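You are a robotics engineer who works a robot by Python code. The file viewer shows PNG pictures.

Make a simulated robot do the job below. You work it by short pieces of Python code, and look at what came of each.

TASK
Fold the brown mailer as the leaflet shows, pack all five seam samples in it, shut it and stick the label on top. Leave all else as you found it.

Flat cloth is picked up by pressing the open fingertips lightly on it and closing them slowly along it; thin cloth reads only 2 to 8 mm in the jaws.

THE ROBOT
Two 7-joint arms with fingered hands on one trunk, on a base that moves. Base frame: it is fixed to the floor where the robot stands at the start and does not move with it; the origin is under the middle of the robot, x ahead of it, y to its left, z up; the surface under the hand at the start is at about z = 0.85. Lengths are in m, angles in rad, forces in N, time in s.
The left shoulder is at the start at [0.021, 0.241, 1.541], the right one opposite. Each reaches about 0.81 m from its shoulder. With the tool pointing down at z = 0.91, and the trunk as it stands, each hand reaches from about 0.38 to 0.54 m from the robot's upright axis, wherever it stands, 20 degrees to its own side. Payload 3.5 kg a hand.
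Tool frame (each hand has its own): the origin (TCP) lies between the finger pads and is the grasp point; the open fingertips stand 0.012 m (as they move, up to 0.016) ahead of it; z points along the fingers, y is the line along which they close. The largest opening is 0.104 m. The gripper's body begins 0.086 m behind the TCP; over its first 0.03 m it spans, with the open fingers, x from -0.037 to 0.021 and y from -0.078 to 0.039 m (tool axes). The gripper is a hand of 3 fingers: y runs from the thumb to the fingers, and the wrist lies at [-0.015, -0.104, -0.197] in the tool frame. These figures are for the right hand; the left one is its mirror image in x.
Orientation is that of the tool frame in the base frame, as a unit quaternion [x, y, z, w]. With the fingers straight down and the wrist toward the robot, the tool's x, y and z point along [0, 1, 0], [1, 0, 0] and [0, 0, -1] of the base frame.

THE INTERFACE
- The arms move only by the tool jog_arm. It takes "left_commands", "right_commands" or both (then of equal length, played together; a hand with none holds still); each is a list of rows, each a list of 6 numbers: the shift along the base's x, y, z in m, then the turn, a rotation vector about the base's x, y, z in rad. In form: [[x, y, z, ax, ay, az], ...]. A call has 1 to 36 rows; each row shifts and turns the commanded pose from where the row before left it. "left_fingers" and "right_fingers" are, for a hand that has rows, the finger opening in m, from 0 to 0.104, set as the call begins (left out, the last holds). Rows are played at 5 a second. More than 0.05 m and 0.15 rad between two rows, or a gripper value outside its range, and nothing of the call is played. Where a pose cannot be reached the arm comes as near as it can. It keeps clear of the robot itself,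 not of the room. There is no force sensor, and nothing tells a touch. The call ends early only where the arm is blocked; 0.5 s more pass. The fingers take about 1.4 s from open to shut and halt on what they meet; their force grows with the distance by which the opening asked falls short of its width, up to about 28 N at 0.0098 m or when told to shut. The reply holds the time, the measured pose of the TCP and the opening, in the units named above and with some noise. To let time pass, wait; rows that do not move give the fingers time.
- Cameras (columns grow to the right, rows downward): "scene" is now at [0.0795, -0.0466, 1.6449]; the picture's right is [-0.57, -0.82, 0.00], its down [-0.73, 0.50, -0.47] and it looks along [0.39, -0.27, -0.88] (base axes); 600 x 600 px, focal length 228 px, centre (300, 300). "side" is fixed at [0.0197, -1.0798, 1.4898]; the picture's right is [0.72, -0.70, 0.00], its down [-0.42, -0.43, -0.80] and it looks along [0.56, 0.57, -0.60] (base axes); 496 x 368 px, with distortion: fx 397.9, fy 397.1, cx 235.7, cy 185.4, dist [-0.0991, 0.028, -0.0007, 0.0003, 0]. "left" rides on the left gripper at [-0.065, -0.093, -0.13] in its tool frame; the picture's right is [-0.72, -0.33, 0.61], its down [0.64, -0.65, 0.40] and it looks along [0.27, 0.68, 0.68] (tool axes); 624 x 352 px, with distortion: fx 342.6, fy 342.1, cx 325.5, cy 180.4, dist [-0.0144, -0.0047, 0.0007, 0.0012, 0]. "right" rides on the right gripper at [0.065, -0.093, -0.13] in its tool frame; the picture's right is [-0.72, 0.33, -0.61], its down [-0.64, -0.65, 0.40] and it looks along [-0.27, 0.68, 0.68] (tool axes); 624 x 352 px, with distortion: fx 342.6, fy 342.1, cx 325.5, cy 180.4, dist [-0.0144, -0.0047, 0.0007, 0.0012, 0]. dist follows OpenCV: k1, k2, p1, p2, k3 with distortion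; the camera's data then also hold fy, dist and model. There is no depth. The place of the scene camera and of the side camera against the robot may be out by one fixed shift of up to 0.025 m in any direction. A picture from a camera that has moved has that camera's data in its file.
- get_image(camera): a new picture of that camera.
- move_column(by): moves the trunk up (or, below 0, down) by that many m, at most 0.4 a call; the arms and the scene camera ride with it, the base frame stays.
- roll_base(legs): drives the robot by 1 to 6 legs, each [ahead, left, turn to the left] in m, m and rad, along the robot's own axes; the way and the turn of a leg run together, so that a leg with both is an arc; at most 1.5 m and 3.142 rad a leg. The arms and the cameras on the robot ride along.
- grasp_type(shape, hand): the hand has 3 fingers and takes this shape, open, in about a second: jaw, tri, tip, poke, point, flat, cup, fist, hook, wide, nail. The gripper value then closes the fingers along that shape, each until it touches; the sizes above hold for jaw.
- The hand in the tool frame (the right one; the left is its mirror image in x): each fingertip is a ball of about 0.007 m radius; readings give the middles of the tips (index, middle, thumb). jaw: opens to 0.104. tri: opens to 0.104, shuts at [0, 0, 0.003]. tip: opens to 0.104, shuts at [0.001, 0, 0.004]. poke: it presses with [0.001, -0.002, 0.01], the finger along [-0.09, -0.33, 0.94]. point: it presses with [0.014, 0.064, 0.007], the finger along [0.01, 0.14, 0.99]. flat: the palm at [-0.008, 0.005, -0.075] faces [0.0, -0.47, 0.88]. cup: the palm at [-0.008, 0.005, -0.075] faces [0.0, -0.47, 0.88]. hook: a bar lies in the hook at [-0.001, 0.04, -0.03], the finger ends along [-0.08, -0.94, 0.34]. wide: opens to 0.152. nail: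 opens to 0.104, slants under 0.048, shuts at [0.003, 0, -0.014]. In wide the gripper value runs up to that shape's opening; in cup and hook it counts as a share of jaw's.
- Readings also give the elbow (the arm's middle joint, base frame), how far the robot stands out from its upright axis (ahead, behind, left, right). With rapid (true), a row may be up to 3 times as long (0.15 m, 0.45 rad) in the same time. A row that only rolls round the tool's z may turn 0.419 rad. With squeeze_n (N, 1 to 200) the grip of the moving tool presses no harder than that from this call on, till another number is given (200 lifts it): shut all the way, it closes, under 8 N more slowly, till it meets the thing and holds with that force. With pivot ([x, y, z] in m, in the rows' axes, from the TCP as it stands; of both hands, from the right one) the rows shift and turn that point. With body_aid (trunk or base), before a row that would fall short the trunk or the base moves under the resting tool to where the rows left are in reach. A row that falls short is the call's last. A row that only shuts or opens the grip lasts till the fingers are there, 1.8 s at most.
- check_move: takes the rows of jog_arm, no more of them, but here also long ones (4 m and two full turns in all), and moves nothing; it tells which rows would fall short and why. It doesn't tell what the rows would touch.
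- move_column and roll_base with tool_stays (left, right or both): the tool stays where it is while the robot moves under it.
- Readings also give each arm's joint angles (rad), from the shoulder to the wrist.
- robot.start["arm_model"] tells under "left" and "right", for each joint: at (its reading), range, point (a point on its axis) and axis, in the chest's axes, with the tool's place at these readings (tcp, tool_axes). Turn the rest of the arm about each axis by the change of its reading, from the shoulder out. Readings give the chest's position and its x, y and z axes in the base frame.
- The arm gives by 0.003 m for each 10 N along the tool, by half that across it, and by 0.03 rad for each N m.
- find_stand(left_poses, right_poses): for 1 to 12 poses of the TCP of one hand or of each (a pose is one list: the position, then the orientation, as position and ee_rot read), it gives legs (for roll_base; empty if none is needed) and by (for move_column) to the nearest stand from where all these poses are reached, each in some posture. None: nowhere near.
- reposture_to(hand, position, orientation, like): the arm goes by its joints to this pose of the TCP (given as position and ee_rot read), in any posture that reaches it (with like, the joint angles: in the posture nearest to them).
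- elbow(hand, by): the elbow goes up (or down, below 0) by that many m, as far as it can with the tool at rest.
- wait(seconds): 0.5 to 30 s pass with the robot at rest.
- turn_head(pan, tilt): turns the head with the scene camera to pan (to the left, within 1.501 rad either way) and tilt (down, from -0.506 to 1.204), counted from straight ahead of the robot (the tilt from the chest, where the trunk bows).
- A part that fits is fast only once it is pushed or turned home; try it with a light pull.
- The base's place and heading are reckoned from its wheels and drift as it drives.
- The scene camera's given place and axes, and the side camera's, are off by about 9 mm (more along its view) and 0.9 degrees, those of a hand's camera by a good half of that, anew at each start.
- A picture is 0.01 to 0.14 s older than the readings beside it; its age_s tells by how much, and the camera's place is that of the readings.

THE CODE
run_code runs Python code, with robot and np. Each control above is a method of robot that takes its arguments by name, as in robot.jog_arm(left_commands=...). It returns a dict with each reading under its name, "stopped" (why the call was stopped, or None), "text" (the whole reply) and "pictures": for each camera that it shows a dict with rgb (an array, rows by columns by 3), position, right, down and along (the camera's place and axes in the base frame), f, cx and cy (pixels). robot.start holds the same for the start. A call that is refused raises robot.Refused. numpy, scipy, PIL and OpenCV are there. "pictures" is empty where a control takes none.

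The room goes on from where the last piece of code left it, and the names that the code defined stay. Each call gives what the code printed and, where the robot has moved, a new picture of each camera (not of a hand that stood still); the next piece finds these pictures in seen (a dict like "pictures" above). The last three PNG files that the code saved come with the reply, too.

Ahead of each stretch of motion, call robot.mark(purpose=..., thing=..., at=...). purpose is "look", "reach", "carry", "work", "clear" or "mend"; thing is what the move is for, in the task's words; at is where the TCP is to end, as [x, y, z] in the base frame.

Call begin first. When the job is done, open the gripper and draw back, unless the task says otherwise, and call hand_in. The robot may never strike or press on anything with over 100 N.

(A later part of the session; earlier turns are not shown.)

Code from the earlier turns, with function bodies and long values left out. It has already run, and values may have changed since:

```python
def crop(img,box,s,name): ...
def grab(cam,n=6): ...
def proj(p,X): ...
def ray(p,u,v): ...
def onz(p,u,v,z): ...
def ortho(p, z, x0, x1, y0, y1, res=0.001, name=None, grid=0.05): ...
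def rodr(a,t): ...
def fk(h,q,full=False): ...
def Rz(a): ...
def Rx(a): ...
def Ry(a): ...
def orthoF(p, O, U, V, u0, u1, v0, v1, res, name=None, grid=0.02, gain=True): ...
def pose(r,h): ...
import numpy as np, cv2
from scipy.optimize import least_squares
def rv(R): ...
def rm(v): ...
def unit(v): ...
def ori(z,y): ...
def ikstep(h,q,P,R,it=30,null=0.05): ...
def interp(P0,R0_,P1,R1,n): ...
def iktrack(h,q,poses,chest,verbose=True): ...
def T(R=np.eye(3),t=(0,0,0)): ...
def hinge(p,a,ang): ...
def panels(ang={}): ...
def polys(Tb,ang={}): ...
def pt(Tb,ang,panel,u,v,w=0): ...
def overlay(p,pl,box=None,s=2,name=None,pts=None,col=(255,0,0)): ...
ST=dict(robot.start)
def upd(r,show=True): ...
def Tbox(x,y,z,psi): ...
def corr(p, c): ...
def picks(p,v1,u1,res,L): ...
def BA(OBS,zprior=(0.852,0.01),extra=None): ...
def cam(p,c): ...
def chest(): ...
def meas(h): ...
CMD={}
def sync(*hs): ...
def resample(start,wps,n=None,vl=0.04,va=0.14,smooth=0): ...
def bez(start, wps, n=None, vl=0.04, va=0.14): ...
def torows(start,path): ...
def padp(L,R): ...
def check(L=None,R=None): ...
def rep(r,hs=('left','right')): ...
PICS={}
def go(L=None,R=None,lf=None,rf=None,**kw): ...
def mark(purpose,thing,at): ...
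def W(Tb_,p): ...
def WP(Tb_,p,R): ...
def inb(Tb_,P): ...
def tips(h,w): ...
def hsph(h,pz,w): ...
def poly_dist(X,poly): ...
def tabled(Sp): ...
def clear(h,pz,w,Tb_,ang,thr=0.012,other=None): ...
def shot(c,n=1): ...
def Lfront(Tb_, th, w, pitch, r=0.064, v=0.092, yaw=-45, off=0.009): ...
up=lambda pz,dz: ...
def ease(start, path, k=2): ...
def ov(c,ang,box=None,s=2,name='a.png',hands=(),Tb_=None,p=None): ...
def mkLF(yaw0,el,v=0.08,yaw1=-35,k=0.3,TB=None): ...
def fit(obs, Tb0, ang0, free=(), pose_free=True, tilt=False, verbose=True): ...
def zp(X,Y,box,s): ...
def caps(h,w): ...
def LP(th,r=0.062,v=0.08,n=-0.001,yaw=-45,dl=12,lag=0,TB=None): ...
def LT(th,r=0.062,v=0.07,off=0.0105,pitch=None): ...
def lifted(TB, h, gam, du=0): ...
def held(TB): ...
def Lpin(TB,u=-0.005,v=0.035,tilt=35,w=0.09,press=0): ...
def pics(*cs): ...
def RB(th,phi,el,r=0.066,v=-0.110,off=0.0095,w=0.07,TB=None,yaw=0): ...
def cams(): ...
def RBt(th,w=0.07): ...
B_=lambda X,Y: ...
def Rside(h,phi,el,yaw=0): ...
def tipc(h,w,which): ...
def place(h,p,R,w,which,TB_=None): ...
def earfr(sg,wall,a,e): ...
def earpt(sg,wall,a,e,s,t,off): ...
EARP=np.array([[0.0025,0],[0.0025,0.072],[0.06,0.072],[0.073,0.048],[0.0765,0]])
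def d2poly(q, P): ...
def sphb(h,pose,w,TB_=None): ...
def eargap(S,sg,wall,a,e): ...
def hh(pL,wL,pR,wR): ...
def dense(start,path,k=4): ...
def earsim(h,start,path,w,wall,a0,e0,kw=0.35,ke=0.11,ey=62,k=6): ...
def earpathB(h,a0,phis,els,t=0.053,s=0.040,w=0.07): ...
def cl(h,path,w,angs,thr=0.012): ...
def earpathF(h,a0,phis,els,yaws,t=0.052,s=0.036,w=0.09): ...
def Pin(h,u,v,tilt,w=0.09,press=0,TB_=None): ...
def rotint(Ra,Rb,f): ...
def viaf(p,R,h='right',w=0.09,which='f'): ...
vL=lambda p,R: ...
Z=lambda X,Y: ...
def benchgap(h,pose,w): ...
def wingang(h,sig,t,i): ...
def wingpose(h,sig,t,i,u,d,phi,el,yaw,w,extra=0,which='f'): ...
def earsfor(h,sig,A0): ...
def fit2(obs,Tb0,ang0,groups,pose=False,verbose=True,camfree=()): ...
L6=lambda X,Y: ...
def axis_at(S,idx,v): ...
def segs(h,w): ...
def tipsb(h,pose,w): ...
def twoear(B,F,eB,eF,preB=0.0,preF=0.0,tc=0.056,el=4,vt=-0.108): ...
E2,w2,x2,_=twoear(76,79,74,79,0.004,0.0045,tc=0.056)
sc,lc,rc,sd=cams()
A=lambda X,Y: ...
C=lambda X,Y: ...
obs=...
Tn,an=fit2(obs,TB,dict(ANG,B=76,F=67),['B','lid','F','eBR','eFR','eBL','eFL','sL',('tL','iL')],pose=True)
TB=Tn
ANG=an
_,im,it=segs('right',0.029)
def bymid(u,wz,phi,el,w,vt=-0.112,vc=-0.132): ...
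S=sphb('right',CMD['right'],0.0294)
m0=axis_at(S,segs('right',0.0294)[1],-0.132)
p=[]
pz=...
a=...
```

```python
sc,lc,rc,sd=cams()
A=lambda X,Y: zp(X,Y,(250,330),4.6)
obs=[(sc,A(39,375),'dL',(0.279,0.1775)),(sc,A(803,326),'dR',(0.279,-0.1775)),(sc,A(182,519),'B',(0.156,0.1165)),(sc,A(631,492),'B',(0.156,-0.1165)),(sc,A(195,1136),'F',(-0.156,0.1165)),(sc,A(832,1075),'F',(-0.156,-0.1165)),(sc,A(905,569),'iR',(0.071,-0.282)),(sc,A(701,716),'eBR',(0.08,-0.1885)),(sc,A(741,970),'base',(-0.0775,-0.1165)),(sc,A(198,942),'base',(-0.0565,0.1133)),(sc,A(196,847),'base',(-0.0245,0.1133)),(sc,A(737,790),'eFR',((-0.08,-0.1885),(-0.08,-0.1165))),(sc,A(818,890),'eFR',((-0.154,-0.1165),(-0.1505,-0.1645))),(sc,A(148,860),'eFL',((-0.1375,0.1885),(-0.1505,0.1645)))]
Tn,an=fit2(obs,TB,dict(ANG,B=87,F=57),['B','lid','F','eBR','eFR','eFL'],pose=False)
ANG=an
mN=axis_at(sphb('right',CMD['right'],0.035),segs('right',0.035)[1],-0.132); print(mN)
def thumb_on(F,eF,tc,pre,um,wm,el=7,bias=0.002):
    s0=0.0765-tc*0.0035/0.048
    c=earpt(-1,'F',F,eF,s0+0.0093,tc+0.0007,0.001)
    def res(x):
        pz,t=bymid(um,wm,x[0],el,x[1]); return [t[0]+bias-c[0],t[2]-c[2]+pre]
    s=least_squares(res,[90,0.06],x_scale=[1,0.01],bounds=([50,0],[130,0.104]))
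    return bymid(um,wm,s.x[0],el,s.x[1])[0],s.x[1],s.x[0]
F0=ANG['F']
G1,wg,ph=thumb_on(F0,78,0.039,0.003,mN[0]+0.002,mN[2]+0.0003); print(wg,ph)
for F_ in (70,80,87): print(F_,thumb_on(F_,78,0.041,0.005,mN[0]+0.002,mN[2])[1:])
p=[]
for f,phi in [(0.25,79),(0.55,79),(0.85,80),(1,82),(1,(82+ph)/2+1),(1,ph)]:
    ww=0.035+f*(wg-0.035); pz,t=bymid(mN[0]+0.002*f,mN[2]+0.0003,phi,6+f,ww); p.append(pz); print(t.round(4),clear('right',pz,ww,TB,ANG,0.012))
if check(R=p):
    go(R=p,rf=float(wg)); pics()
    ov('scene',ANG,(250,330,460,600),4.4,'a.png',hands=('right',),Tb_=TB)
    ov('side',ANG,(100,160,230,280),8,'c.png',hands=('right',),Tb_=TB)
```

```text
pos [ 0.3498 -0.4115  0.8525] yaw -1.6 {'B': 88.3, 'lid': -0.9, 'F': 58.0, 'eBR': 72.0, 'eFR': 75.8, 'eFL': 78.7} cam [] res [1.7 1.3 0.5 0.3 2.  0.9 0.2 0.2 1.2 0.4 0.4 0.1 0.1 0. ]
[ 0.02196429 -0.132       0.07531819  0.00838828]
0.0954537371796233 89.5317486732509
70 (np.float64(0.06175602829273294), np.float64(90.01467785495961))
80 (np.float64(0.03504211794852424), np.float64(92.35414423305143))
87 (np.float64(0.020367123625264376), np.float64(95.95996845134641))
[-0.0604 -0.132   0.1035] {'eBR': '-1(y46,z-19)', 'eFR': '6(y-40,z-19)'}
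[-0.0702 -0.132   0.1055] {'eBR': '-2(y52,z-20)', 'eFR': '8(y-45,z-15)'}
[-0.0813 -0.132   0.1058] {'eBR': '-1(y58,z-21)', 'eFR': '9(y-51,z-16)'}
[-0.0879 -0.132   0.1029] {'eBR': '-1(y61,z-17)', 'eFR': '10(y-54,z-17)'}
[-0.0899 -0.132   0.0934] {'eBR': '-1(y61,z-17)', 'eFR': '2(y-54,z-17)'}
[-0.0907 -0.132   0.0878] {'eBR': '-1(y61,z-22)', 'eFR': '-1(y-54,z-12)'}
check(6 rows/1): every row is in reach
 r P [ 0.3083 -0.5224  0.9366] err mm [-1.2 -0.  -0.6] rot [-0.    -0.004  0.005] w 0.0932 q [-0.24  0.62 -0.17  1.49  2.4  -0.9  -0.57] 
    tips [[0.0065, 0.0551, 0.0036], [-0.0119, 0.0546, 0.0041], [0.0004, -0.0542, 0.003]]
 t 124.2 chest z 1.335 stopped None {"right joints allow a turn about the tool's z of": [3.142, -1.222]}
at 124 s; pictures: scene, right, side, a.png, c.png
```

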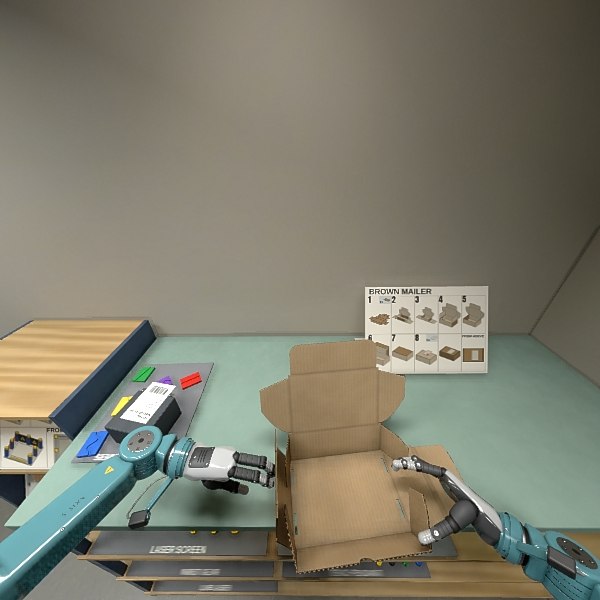

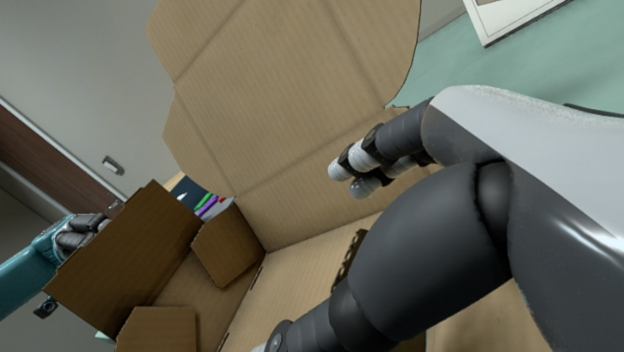

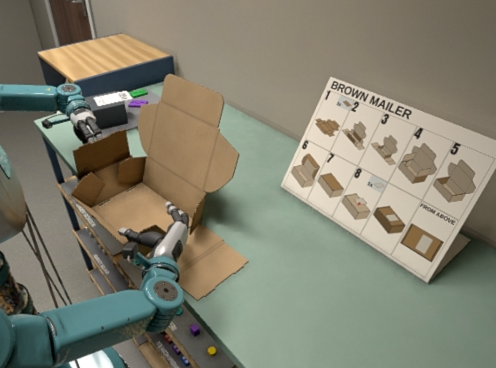

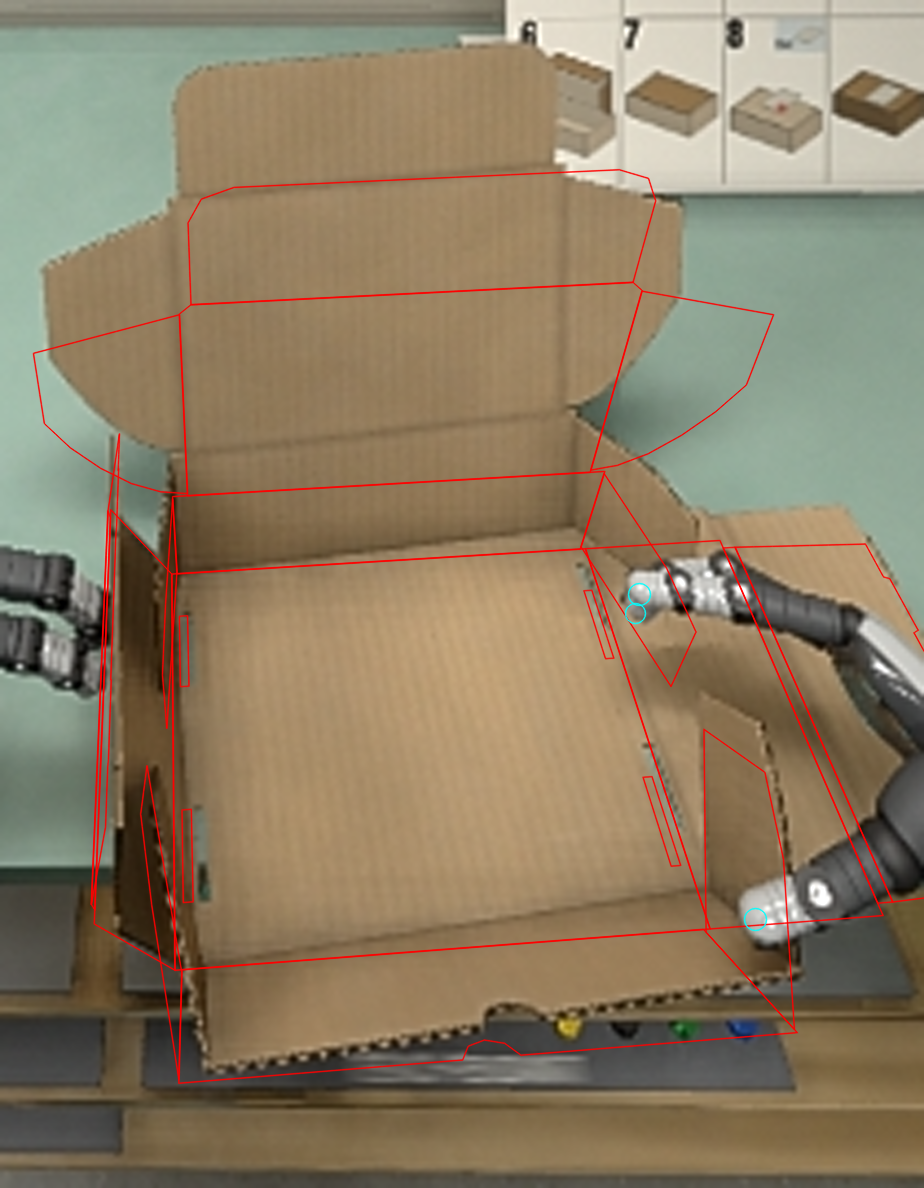

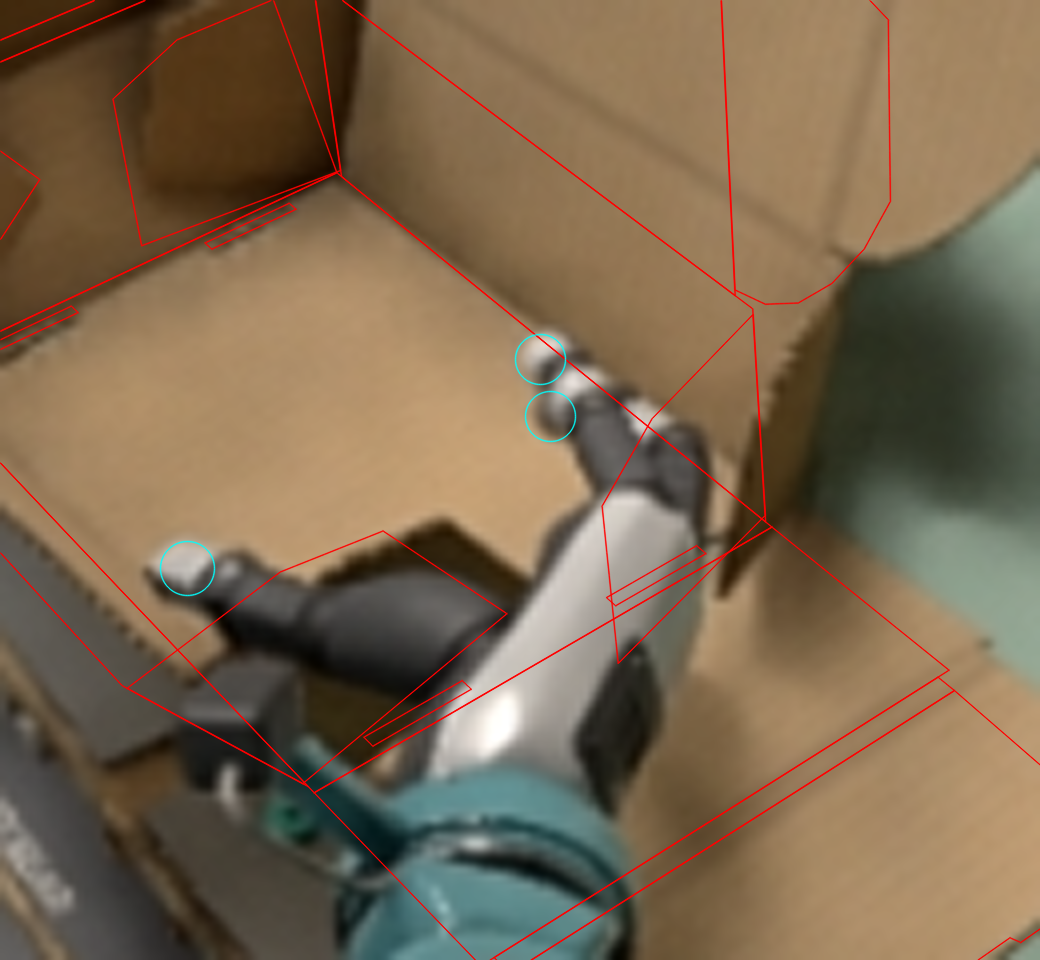

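```python
sc,lc,rc,sd=cams()
A=lambda X,Y: zp(X,Y,(250,330),4.4); C=lambda X,Y: zp(X,Y,(100,160),8)
obs=[(sc,A(42,270),'dL',(0.279,0.1775)),(sc,A(683,203),'dR',(0.279,-0.1775)),(sc,A(179,198),'lid',(0.3075,0.103)),(sc,A(556,166),'lid',(0.3075,-0.103)),(sc,A(170,455),'B',(0.156,0.1165)),(sc,A(576,408),'B',(0.156,-0.1165)),(sc,A(207,1072),'F',(-0.156,0.1165)),(sc,A(801,975),'F',(-0.156,-0.1165)),(sc,A(846,507),'iR',(0.071,-0.282)),(sc,A(709,890),'base',(-0.0775,-0.1165)),(sc,A(577,526),'base',(0.0775,-0.1165)),(sc,A(205,899),'base',(-0.0565,0.1133)),(sc,A(198,806),'base',(-0.0245,0.1133)),(sc,A(649,744),'base',(-0.0245,-0.1133)),(sc,A(701,695),'eFR',(-0.08,-0.1885)),(sc,A(764,724),'eFR',(-0.1375,-0.1885)),(sc,A(697,522),'eBR',(0.1375,-0.1885)),(sc,A(111,437),'iL',(0.071,0.282)),(sc,A(117,928),'iL',(-0.071,0.282)),(sc,A(150,780),'eFL',(-0.08,0.1885)),(sc,A(162,690),'eBL',(0.08,0.1885)),
(sd,C(722,597),'eBR',(0.08,-0.1885)),(sd,C(850,265),'B',(0.156,-0.1165)),(sd,C(345,178),'base',(0.0775,0.1165)),(sd,C(990,643),'sR',(0.0775,-0.199)),(sd,C(445,520),'eFR',(-0.1375,-0.1885)),(sd,C(148,190),'eBL',(0.08,0.1885))]
Tn,an=fit2(obs,TB,dict(ANG,B=66,F=60),['B','lid','F','eBR','eFR','eBL','eFL','sL',('tL','iL')],pose=True)
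TB=Tn; ANG=an
ov('scene',ANG,(250,330,480,600),4.2,'a.png',hands=('right','left'),Tb_=TB)
for h_ in ('left','right'): print(h_,tipsb(h_,meas(h_),ST[h_+'_width']).round(4),clear(h_,meas(h_),ST[h_+'_width'],TB,an,0.02))
for wall,k in (('B','eBR'),('F','eFR')):
    print(wall,[earpt(-1,wall,ANG[wall],ANG[k],*c,0.001).round(4) for c in [EARP[2],EARP[3],(0.0738,0.037),EARP[4]]])
```

```text
pos [ 0.3554 -0.416   0.8525] yaw 1.4 {'B': 69.7, 'lid': -0.9, 'F': 59.6, 'eBR': 60.0, 'eFR': 75.3, 'eBL': 81.9, 'eFL': 74.2, 'sL': 57.9, "('tL', 'iL')": 23.1} cam [] res [ 1.8  0.8  0.4  0.4  0.1  0.4  0.2  0.8  0.4  0.1  0.9  0.5  0.7  0.4
  0.2  0.7  0.7  2.3 19.9  2.1  1.9  0.6  0.4  0.6  0.4  0.7  1.2]
left [[-0.0127  0.1568  0.1165]
 [ 0.0041  0.1543  0.1164]
 [ 0.0013  0.2108  0.0663]] {'iL': '-5(y36,z4)'}
right [[ 0.0041 -0.1031  0.0893]
 [ 0.0039 -0.1052  0.0725]
 [-0.1041 -0.0995  0.084 ]] {'F': '12(y-54,z2)', 'eFR': '3(y-53,z-17)'}
B [array([ 0.0403, -0.1534,  0.0777]), array([ 0.0643, -0.1414,  0.0827]), array([ 0.0735, -0.1359,  0.0802]), array([ 0.1045, -0.1174,  0.0716])]
F [array([-0.0479, -0.1358,  0.0868]), array([-0.0746, -0.1297,  0.0863]), array([-0.0841, -0.1269,  0.0816]), array([-0.1164, -0.1175,  0.0659])]
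at 124 s; pictures: a.png
```

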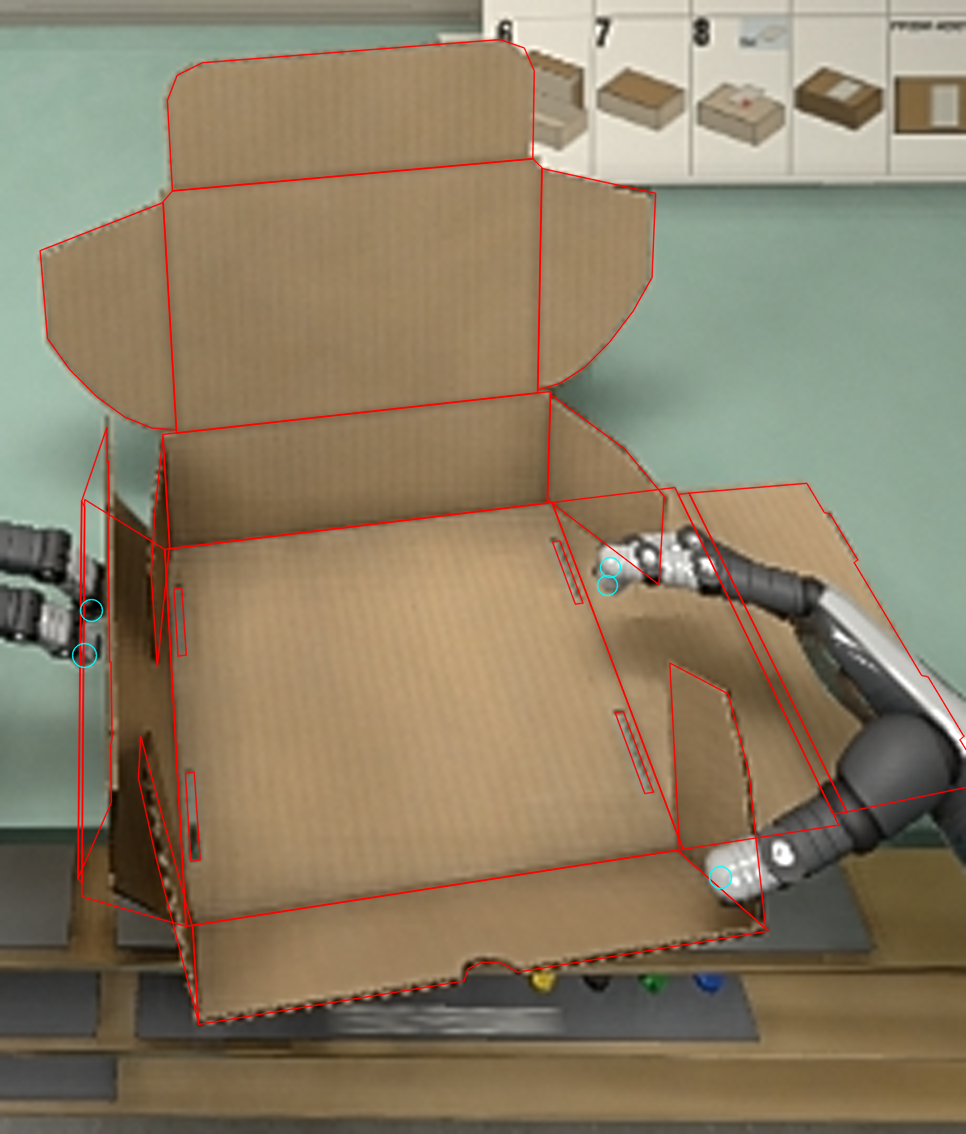

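```python
ANG.update(sL=66,tL=14,iL=14)
H0=WP(TB,np.array([-0.006,-0.097,0.113]),Rside('right',94,6))
p=[(CMD['right'][0]+[0.003,0,0.018],rotint(CMD['right'][1],H0[1],0.3)),(0.4*CMD['right'][0]+0.6*H0[0]+[0,0,0.013],rotint(CMD['right'][1],H0[1],0.7)),H0]
for pz in dense(CMD['right'],p,2): print(clear('right',pz,0.095,TB,ANG,0.012))
if check(R=p):
    mark('mend','right ears of the mailer, to draw the front and back walls upright',H0[0]); go(R=p)
    r=robot.grasp_type(shape='wide',hand='right'); upd(r,False); print(ST['right_fingertips'],ST['right_width'],ST['right_shape'],r['stopped'])
    pics(); print([inb(TB,meas('right')[0]+meas('right')[1]@np.array(t)).round(4) for t in ST['right_fingertips']])
    ov('scene',ANG,(350,400,480,580),6,'a.png',hands=('right',),Tb_=TB)
    ov('side',ANG,(100,160,230,280),8,'c.png',hands=('right',),Tb_=TB)
```

```text
{'eFR': '11(y-54,z-17)'}
{}
{}
{}
{}
{}
check(3 rows/1): every row is in reach
 r P [ 0.3511 -0.5133  0.9652] err mm [-0.7 -0.1 -0.3] rot [-0.     0.003  0.003] w 0.0932 q [-0.07  0.61 -0.22  1.44  2.37 -0.95 -0.52] 
    tips [[0.0065, 0.0551, 0.0036], [-0.0119, 0.0546, 0.0041], [0.0004, -0.0542, 0.003]]
 t 125.3 chest z 1.335 stopped None {"right joints allow a turn about the tool's z of": [2.967, -1.047]}
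[[0.0059, 0.0819, -0.0126], [-0.0103, 0.0809, -0.012], [-0.0003, -0.0835, -0.0137]] 0.1488 wide None
[array([ 0.0747, -0.1087,  0.125 ]), array([ 0.0747, -0.1099,  0.1088]), array([-0.09  , -0.1119,  0.1083])]
at 126 s; pictures: scene, right, side, a.png, c.png
```

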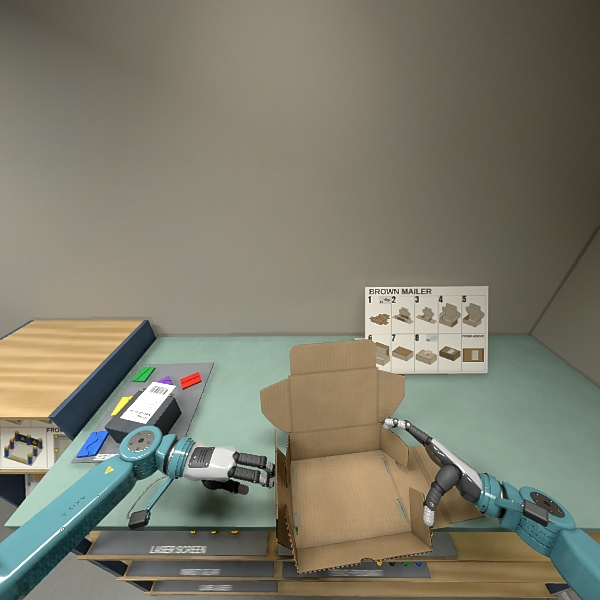

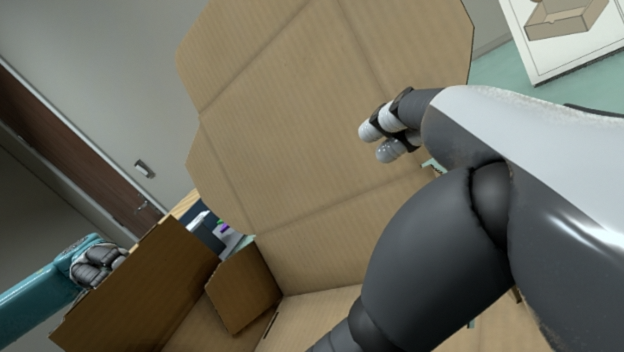

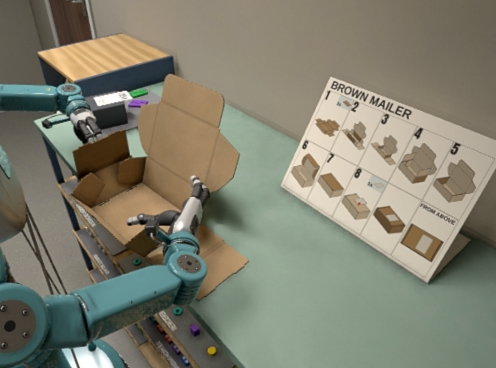

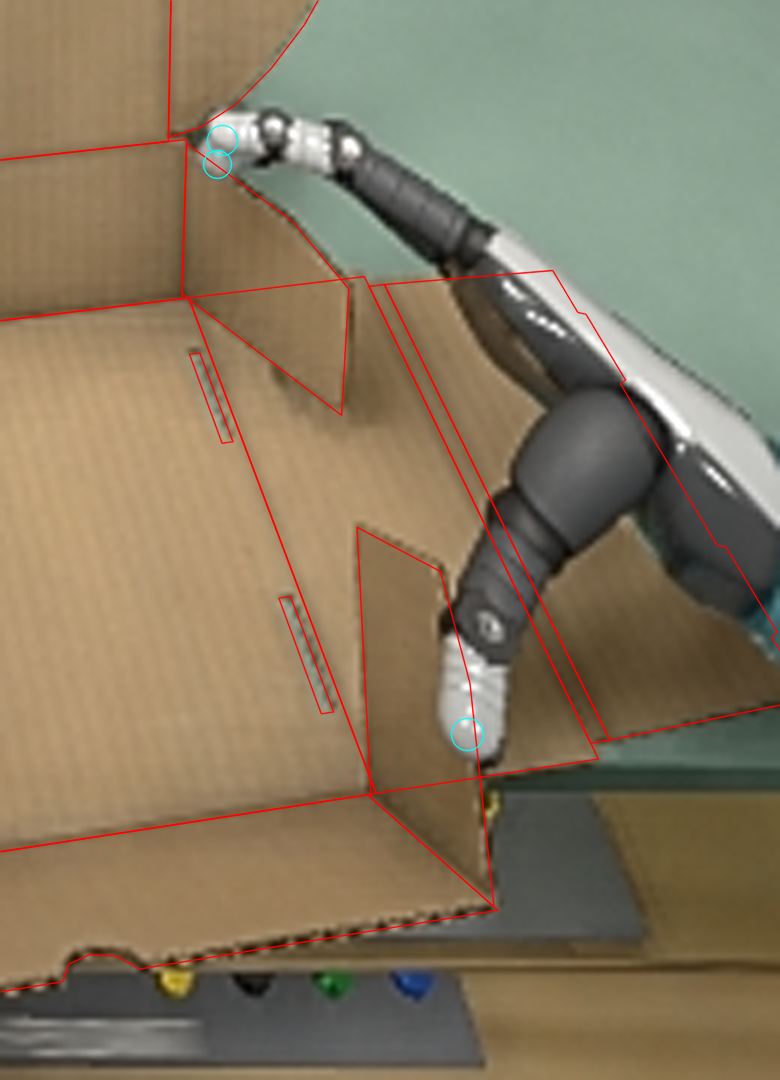

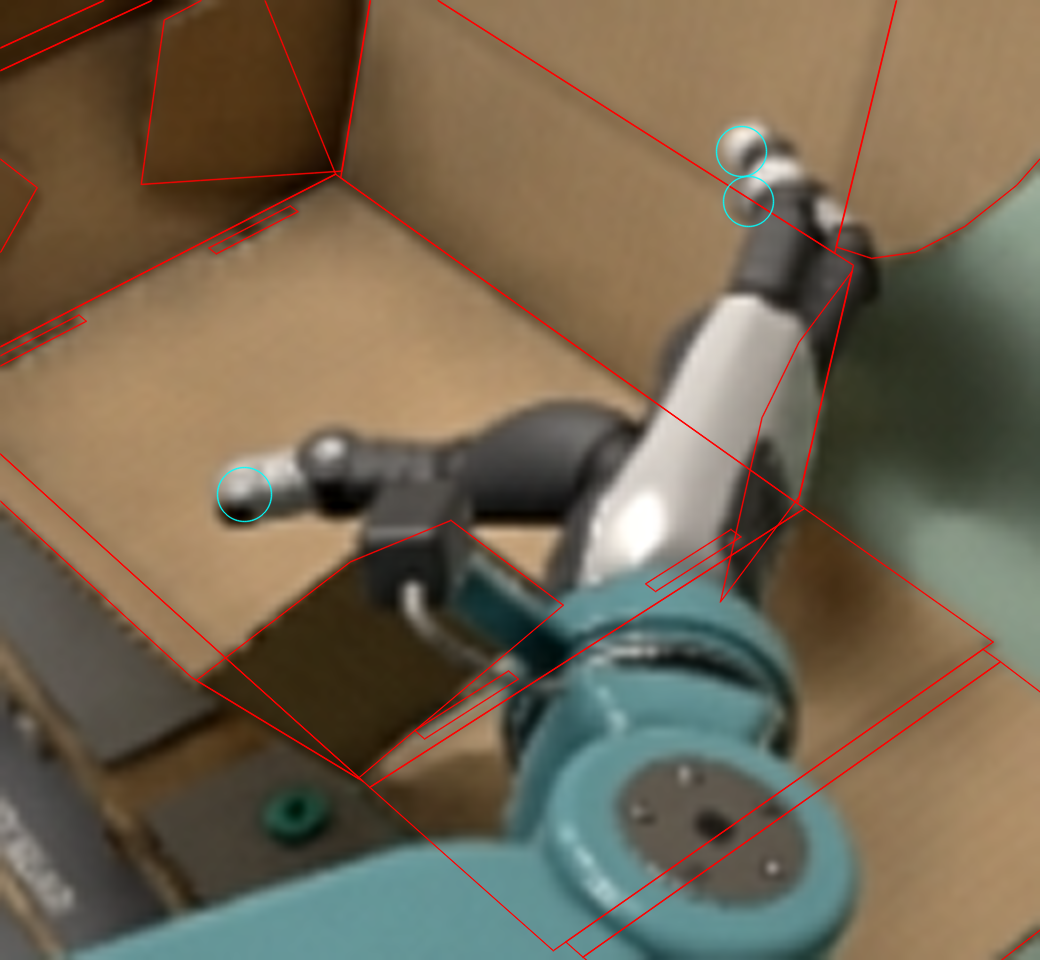

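```python
def bythumb(u,wz,phi,el,w,vt=-0.112,vc=-0.127,yaw=0):
    pz=WP(TB,np.array([0,vt,0.09]),Rside('right',phi,el,yaw)); S=sphb('right',pz,w); _,im,it=segs('right',w)
    t=axis_at(S,it,vc); d=np.array([u-t[0],0,wz-t[2]]); m=axis_at(S,im,-0.138)[:3]+d
    return (pz[0]+TB[:3,:3]@d,pz[1]),m
p=[]
for u,wz,phi in [(-0.078,0.112,90),(-0.085,0.107,85),(-0.0875,0.100,82),(-0.0875,0.094,81),(-0.086,0.0895,81),(-0.079,0.0885,81),(-0.072,0.0875,81),(-0.066,0.0865,81),(-0.060,0.085,81)]:
    pz,m=bythumb(u,wz,phi,6,0.104); p.append(pz); print(m.round(4),inb(TB,pz[0]).round(3),clear('right',pz,0.104,TB,ANG,0.01))
if check(R=p):
    mark('work','front wall of the mailer, drawn up by its right ear',p[-1][0]); go(R=p,rf=0.104); pics()
    a=dict(ANG,F=76)
    ov('scene',a,(250,330,480,600),4.2,'a.png',hands=('right',),Tb_=TB)
    ov('side',a,(100,160,230,280),8,'c.png',hands=('right',),Tb_=TB)
```

```text
[ 0.0432 -0.138   0.1021] [-0.021 -0.112  0.11 ] {}
[ 0.0348 -0.138   0.0865] [-0.028 -0.112  0.1  ] {'eBR': '2(y63,z-40)'}
[ 0.031  -0.138   0.0732] [-0.031 -0.112  0.09 ] {'eBR': '0(y63,z-40)', 'eFR': '8(y-57,z-17)'}
[ 0.0304 -0.138   0.0652] [-0.031 -0.112  0.083] {'eBR': '-2(y63,z-40)', 'eFR': '3(y-57,z-17)'}
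[ 0.0319 -0.138   0.0607] [-0.029 -0.112  0.079] {'eBR': '-5(y63,z-40)', 'eFR': '-1(y-57,z-17)'}
[ 0.0389 -0.138   0.0597] [-0.022 -0.112  0.078] {'eBR': '-7(y63,z-34)', 'eFR': '-5(y-57,z-17)'}
[ 0.0459 -0.138   0.0587] [-0.015 -0.112  0.077] {'eBR': '-6(y63,z-34)', 'eFR': '-8(y-57,z-17)'}
[ 0.0519 -0.138   0.0577] [-0.009 -0.112  0.076] {'eBR': '-8(y63,z-28)', 'eFR': '-7(y-57,z-17)'}
[ 0.0579 -0.138   0.0562] [-0.003 -0.112  0.074] {'eBR': '-7(y63,z-23)', 'eFR': '-7(y-55,z-23)'}
check(9 rows/1): every row is in reach
 r P [ 0.3544 -0.5287  0.9255] err mm [-0.4 -0.6 -1.4] rot [ 0.005 -0.     0.002] w 0.0972 q [-0.02  0.64 -0.3   1.33  2.35 -0.91 -0.36] 
    tips [[0.0058, 0.0551, 0.004], [-0.0111, 0.0573, 0.0045], [0.0011, -0.0563, 0.003]]
 t 128.5 chest z 1.3353 stopped None {"right joints allow a turn about the tool's z of": [2.618, -0.873]}
at 129 s; pictures: scene, right, side, a.png, c.png
```

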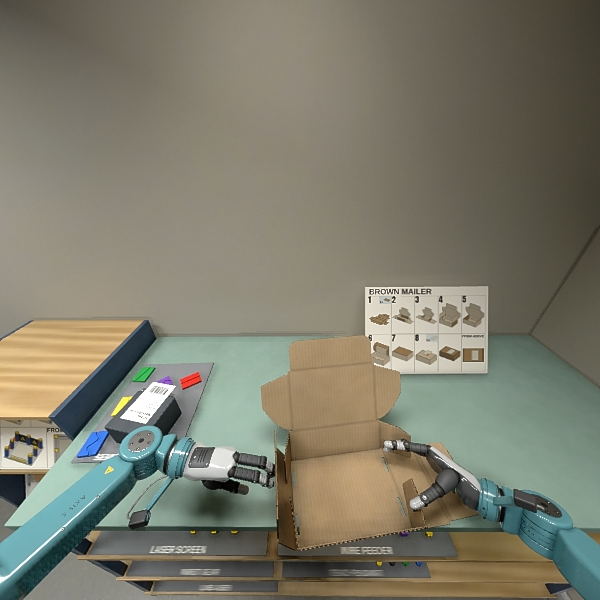

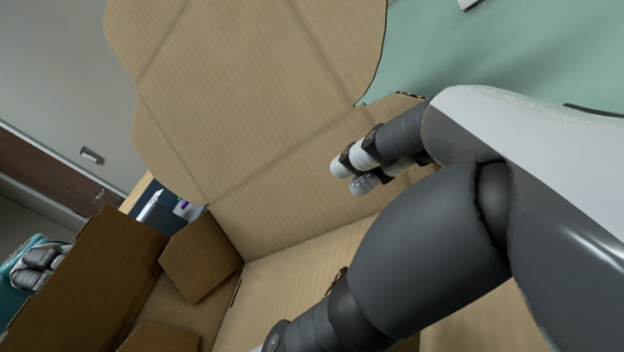

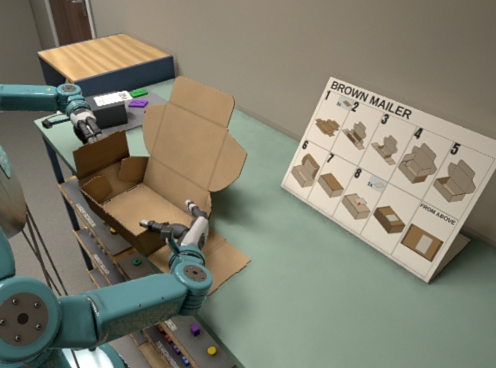

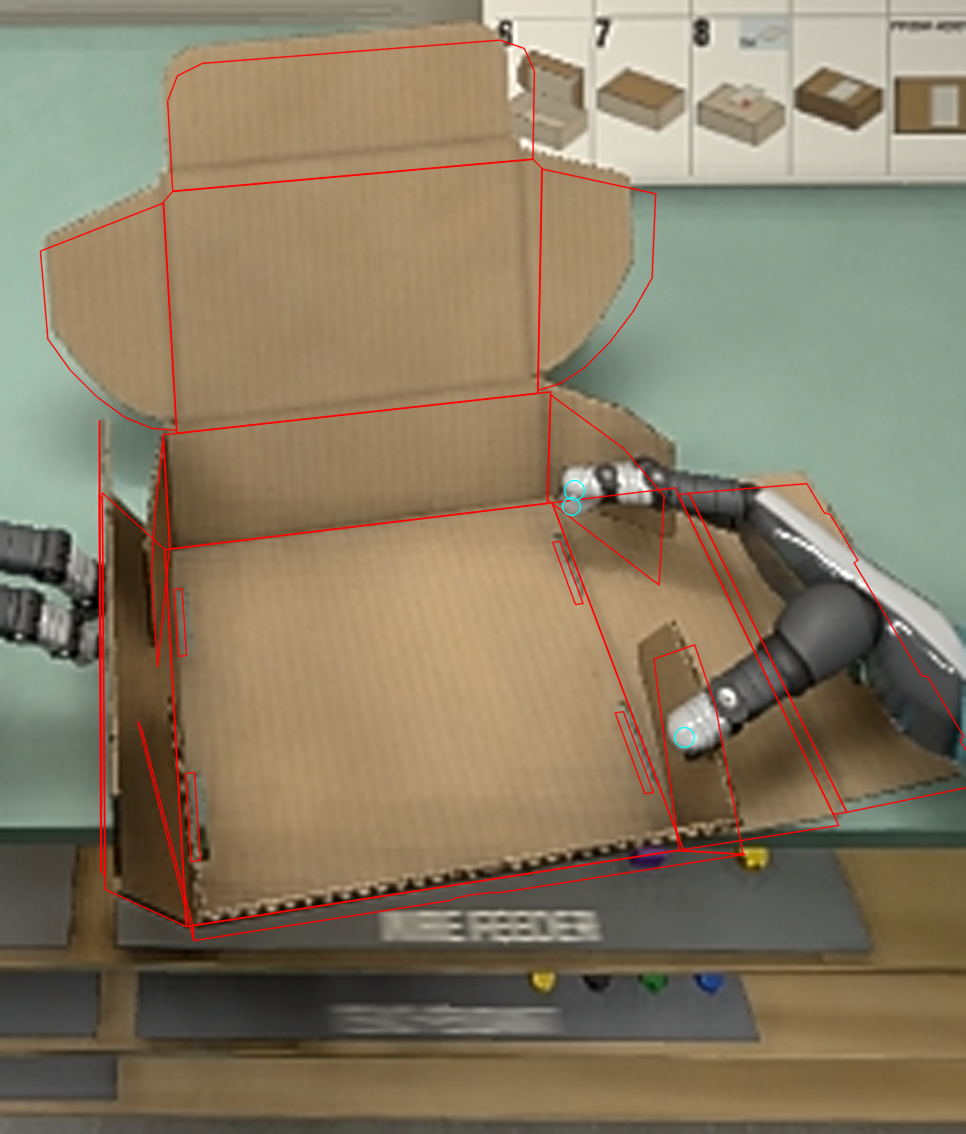

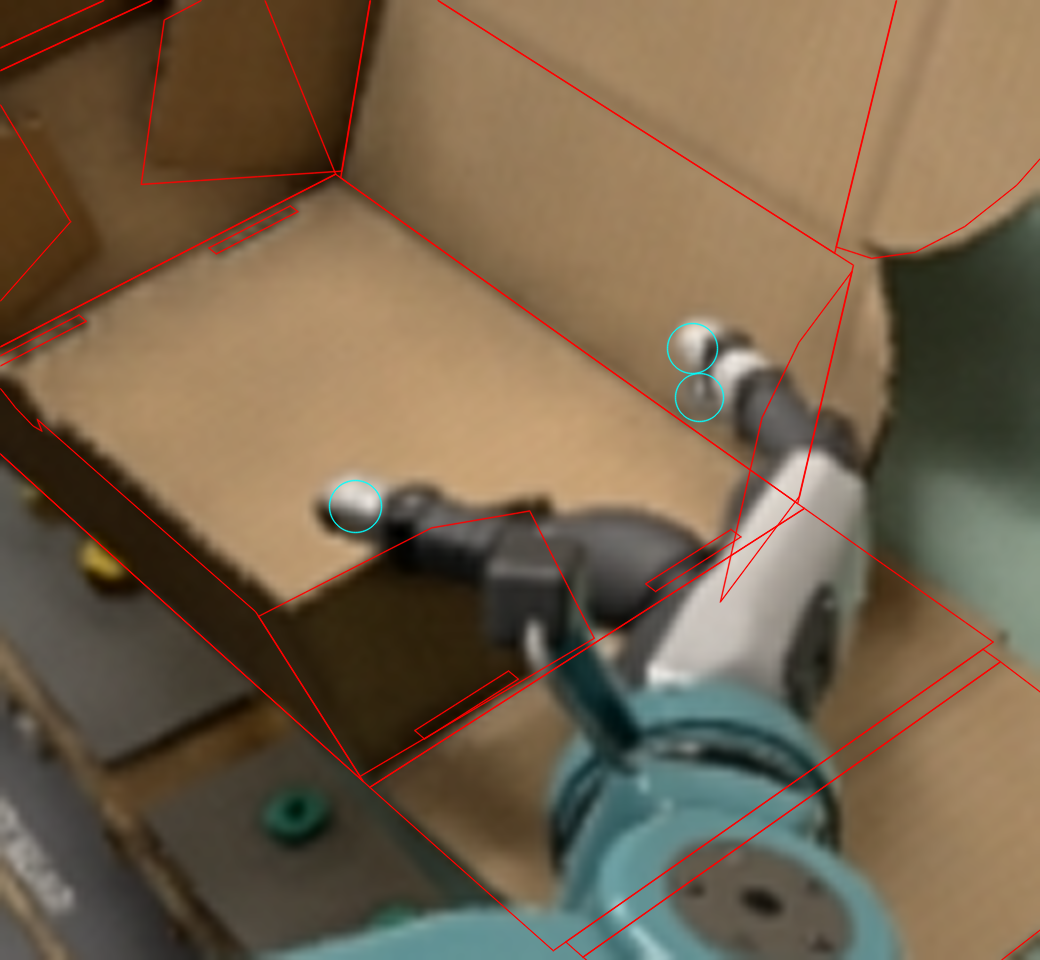

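```python
sc,lc,rc,sd=cams()
A=lambda X,Y: zp(X,Y,(250,330),4.2); C=lambda X,Y: zp(X,Y,(100,160),8)
obs=[(sc,A(46,238),'dL',(0.279,0.1775)),(sc,A(631,176),'dR',(0.279,-0.1775)),(sc,A(170,168),'lid',(0.3075,0.103)),(sc,A(513,135),'lid',(0.3075,-0.103)),(sc,A(162,422),'B',(0.156,0.1165)),(sc,A(545,379),'B',(0.156,-0.1165)),(sc,A(197,921),'F',(-0.156,0.1165)),(sc,A(738,822),'F',(-0.156,-0.1165)),(sc,A(803,472),'iR',(0.071,-0.282)),(sc,A(207,858),'base',(-0.0565,0.1133)),(sc,A(196,771),'base',(-0.0245,0.1133)),(sc,A(620,703),'base',(-0.0245,-0.1133)),(sc,A(556,535),'base',(0.0565,-0.1133)),(sc,A(640,648),'eFR',(-0.08,-0.1885)),(sc,A(672,621),'eFR',(-0.1375,-0.1885)),(sc,A(674,441),'eBR',(0.1375,-0.1885)),(sc,A(674,535),'eBR',(0.08,-0.1885)),(sc,A(105,420),'iL',(0.071,0.282)),(sc,A(118,888),'iL',(-0.0735,0.206)),(sc,A(111,503),'iL',(0.0735,0.206)),(sc,A(170,690),'eFL',(-0.1375,0.1885)),(sc,A(153,645),'eBL',(0.08,0.1885)),
(sd,C(878,258),'B',(0.156,-0.1165)),(sd,C(340,177),'base',(0.0775,0.1165)),(sd,C(1005,636),'sR',(0.0775,-0.199)),(sd,C(285,605),'F',(-0.156,-0.1165))]
Tn,an=fit2(obs,TB,dict(ANG,B=62,F=81,eBR=35),['B','lid','F','eBR','eFR','eBL','eFL','sL',('tL','iL')],pose=True)
TB=Tn; ANG=an
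def real_tips(h): return np.array([inb(TB,meas(h)[0]+meas(h)[1]@np.array(t)) for t in ST[h+'_fingertips']]).round(4)
print(real_tips('right'),real_tips('left'))
S=sphb('right',CMD['right'],0.104); _,im,it=segs('right',0.104); print('thumb axis',axis_at(S,it,-0.125).round(4),'mid',axis_at(S,im,-0.15).round(4))
for wall,k in (('B','eBR'),('F','eFR')):
    print(wall,[earpt(-1,wall,ANG[wall],ANG[k],*c,0.001).round(4) for c in [EARP[2],EARP[3],(0.0738,0.037),EARP[4]]])
print(clear('right',meas('right'),0.104,TB,ANG,0.02))
ov('scene',ANG,(350,400,480,560),7,'a.png',hands=('right',),Tb_=TB)
```

```text
pos [ 0.3567 -0.4184  0.8525] yaw 2.3 {'B': 62.8, 'lid': 0.1, 'F': 80.5, 'eBR': 38.1, 'eFR': 80.7, 'eBL': 78.8, 'eFL': 85.2, 'sL': 68.6, "('tL', 'iL')": 12.0} cam [] res [1.4 1.  0.9 0.7 0.5 0.9 1.2 0.8 0.4 1.3 0.5 0.4 0.1 0.7 0.8 0.3 0.2 0.1
 4.2 2.4 2.3 1.8 0.9 0.3 0.2 1.4]
[[ 0.0486 -0.1072  0.0697]
 [ 0.0482 -0.1084  0.0527]
 [-0.0621 -0.1055  0.0825]] [[-0.0111  0.1597  0.1166]
 [ 0.0054  0.1566  0.117 ]
 [ 0.0035  0.2139  0.0658]]
thumb axis [-0.063  -0.125   0.0851  0.009 ] mid [ 0.0537 -0.15    0.0577  0.0089]
B [array([ 0.0661, -0.1738,  0.0733]), array([ 0.0852, -0.1549,  0.0781]), array([ 0.0916, -0.1462,  0.0757]), array([ 0.1131, -0.1171,  0.0677])]
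F [array([-0.0175, -0.1291,  0.0709]), array([-0.0431, -0.1252,  0.0798]), array([-0.0539, -0.1234,  0.0788]), array([-0.0903, -0.1175,  0.0754])]
{'F': '17(y-60,z1)', 'eBR': '5(y63,z-40)', 'eFR': '-3(y-57,z-13)'}
at 129 s; pictures: a.png
```

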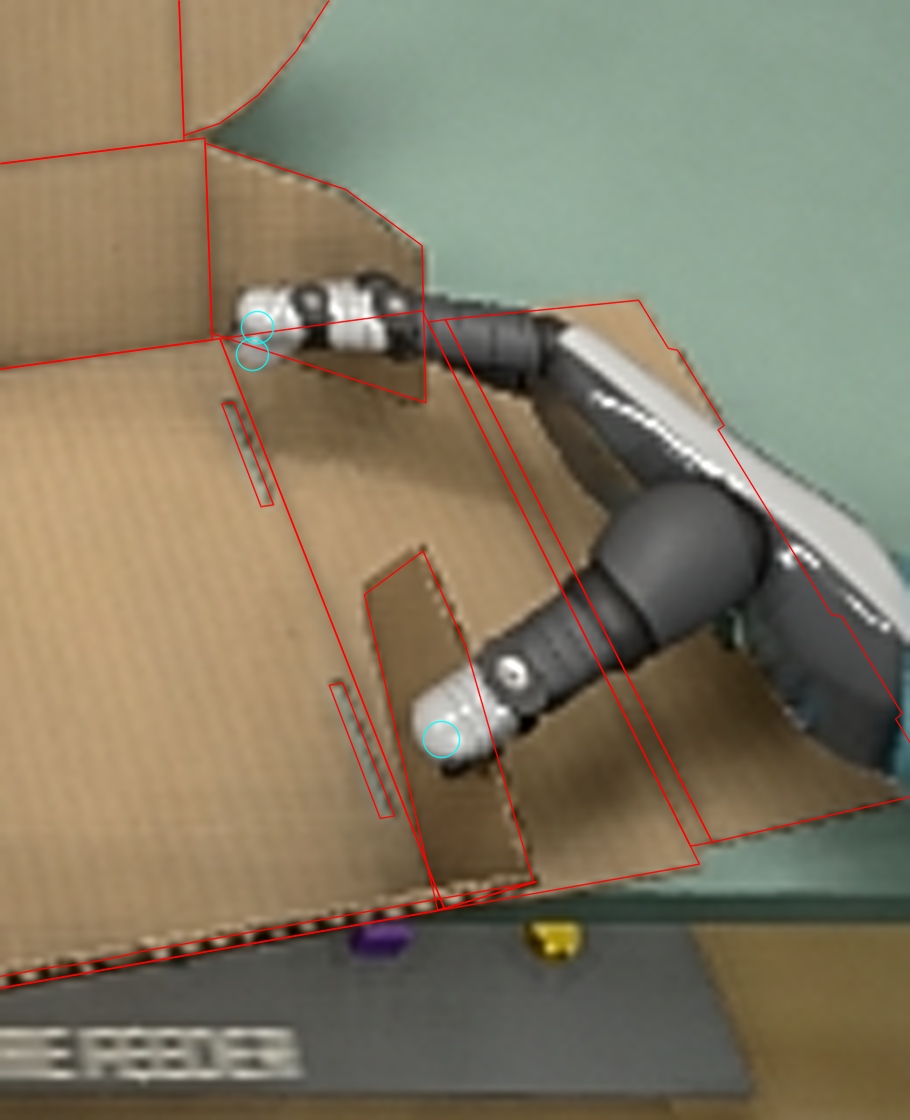

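```python
def mingap(h,pz,w,ang,keys):
    c=clear(h,pz,w,TB,ang,0.03); return min([int(c[k].split('(')[0]) for k in keys if k in c]+[30])
p=[];ok=True
for u,wz,phi,yw,vt in [(-0.063,0.0851,89,0,-0.112),(-0.062,0.0849,97,-1,-0.112),(-0.056,0.0832,101,-4,-0.115),(-0.050,0.0813,101,-8,-0.119)]:
    pz,m=bythumb(u,wz,phi,6,0.104,vt=vt,vc=-0.125,yaw=yw); p.append(pz); print(m.round(4),tipsb('right',pz,0.104).round(3).tolist(),clear('right',pz,0.104,TB,ANG,0.02))
for pz in dense(CMD['right'],p,3): ok&=mingap('right',pz,0.104,ANG,['eBR','B','dR','lid','table','iR','sR'])>=3
print(ok)
if ok and check(R=p):
    go(R=p); pics()
    a=dict(ANG,F=87)
    ov('scene',a,(350,400,480,560),7,'a.png',hands=('right',),Tb_=TB)
    ov('side',a,(100,160,230,280),8,'c.png',hands=('right',),Tb_=TB)
```

```text
[ 0.0583 -0.138   0.0733] [[0.054, -0.108, 0.087], [0.054, -0.109, 0.07], [-0.065, -0.109, 0.083]] {'F': '17(y-60,z1)', 'eBR': '9(y55,z-48)', 'eFR': '-1(y-58,z-8)'}
[ 0.0597 -0.138   0.09  ] [[0.053, -0.108, 0.103], [0.055, -0.109, 0.086], [-0.064, -0.109, 0.083]] {'F': '19(y-60,z1)', 'eBR': '15(y63,z-40)', 'eFR': '-2(y-58,z-8)'}
[ 0.0651 -0.138   0.0962] [[0.059, -0.113, 0.109], [0.062, -0.115, 0.093], [-0.057, -0.109, 0.081]] {'eBR': '16(y63,z-40)', 'eFR': '-4(y-58,z-8)'}
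[ 0.0709 -0.138   0.0934] [[0.065, -0.121, 0.108], [0.068, -0.123, 0.091], [-0.05, -0.109, 0.079]] {'eBR': '12(y63,z-34)', 'eFR': '-5(y-57,z-13)'}
True
check(4 rows/1): every row is in reach
 r P [ 0.3702 -0.5369  0.9437] err mm [0.6 0.1 0.3] rot [-0.001  0.     0.007] w 0.1019 q [-0.03  0.52 -0.15  1.24  2.44 -1.03 -0.75] 
    tips [[0.0059, 0.0586, 0.0029], [-0.0114, 0.0595, 0.0037], [0.0008, -0.06, 0.0011]]
 t 130.0 chest z 1.3353 stopped None {"right joints allow a turn about the tool's z of": [2.967, -0.698]}
at 130 s; pictures: scene, right, side, a.png, c.png
```

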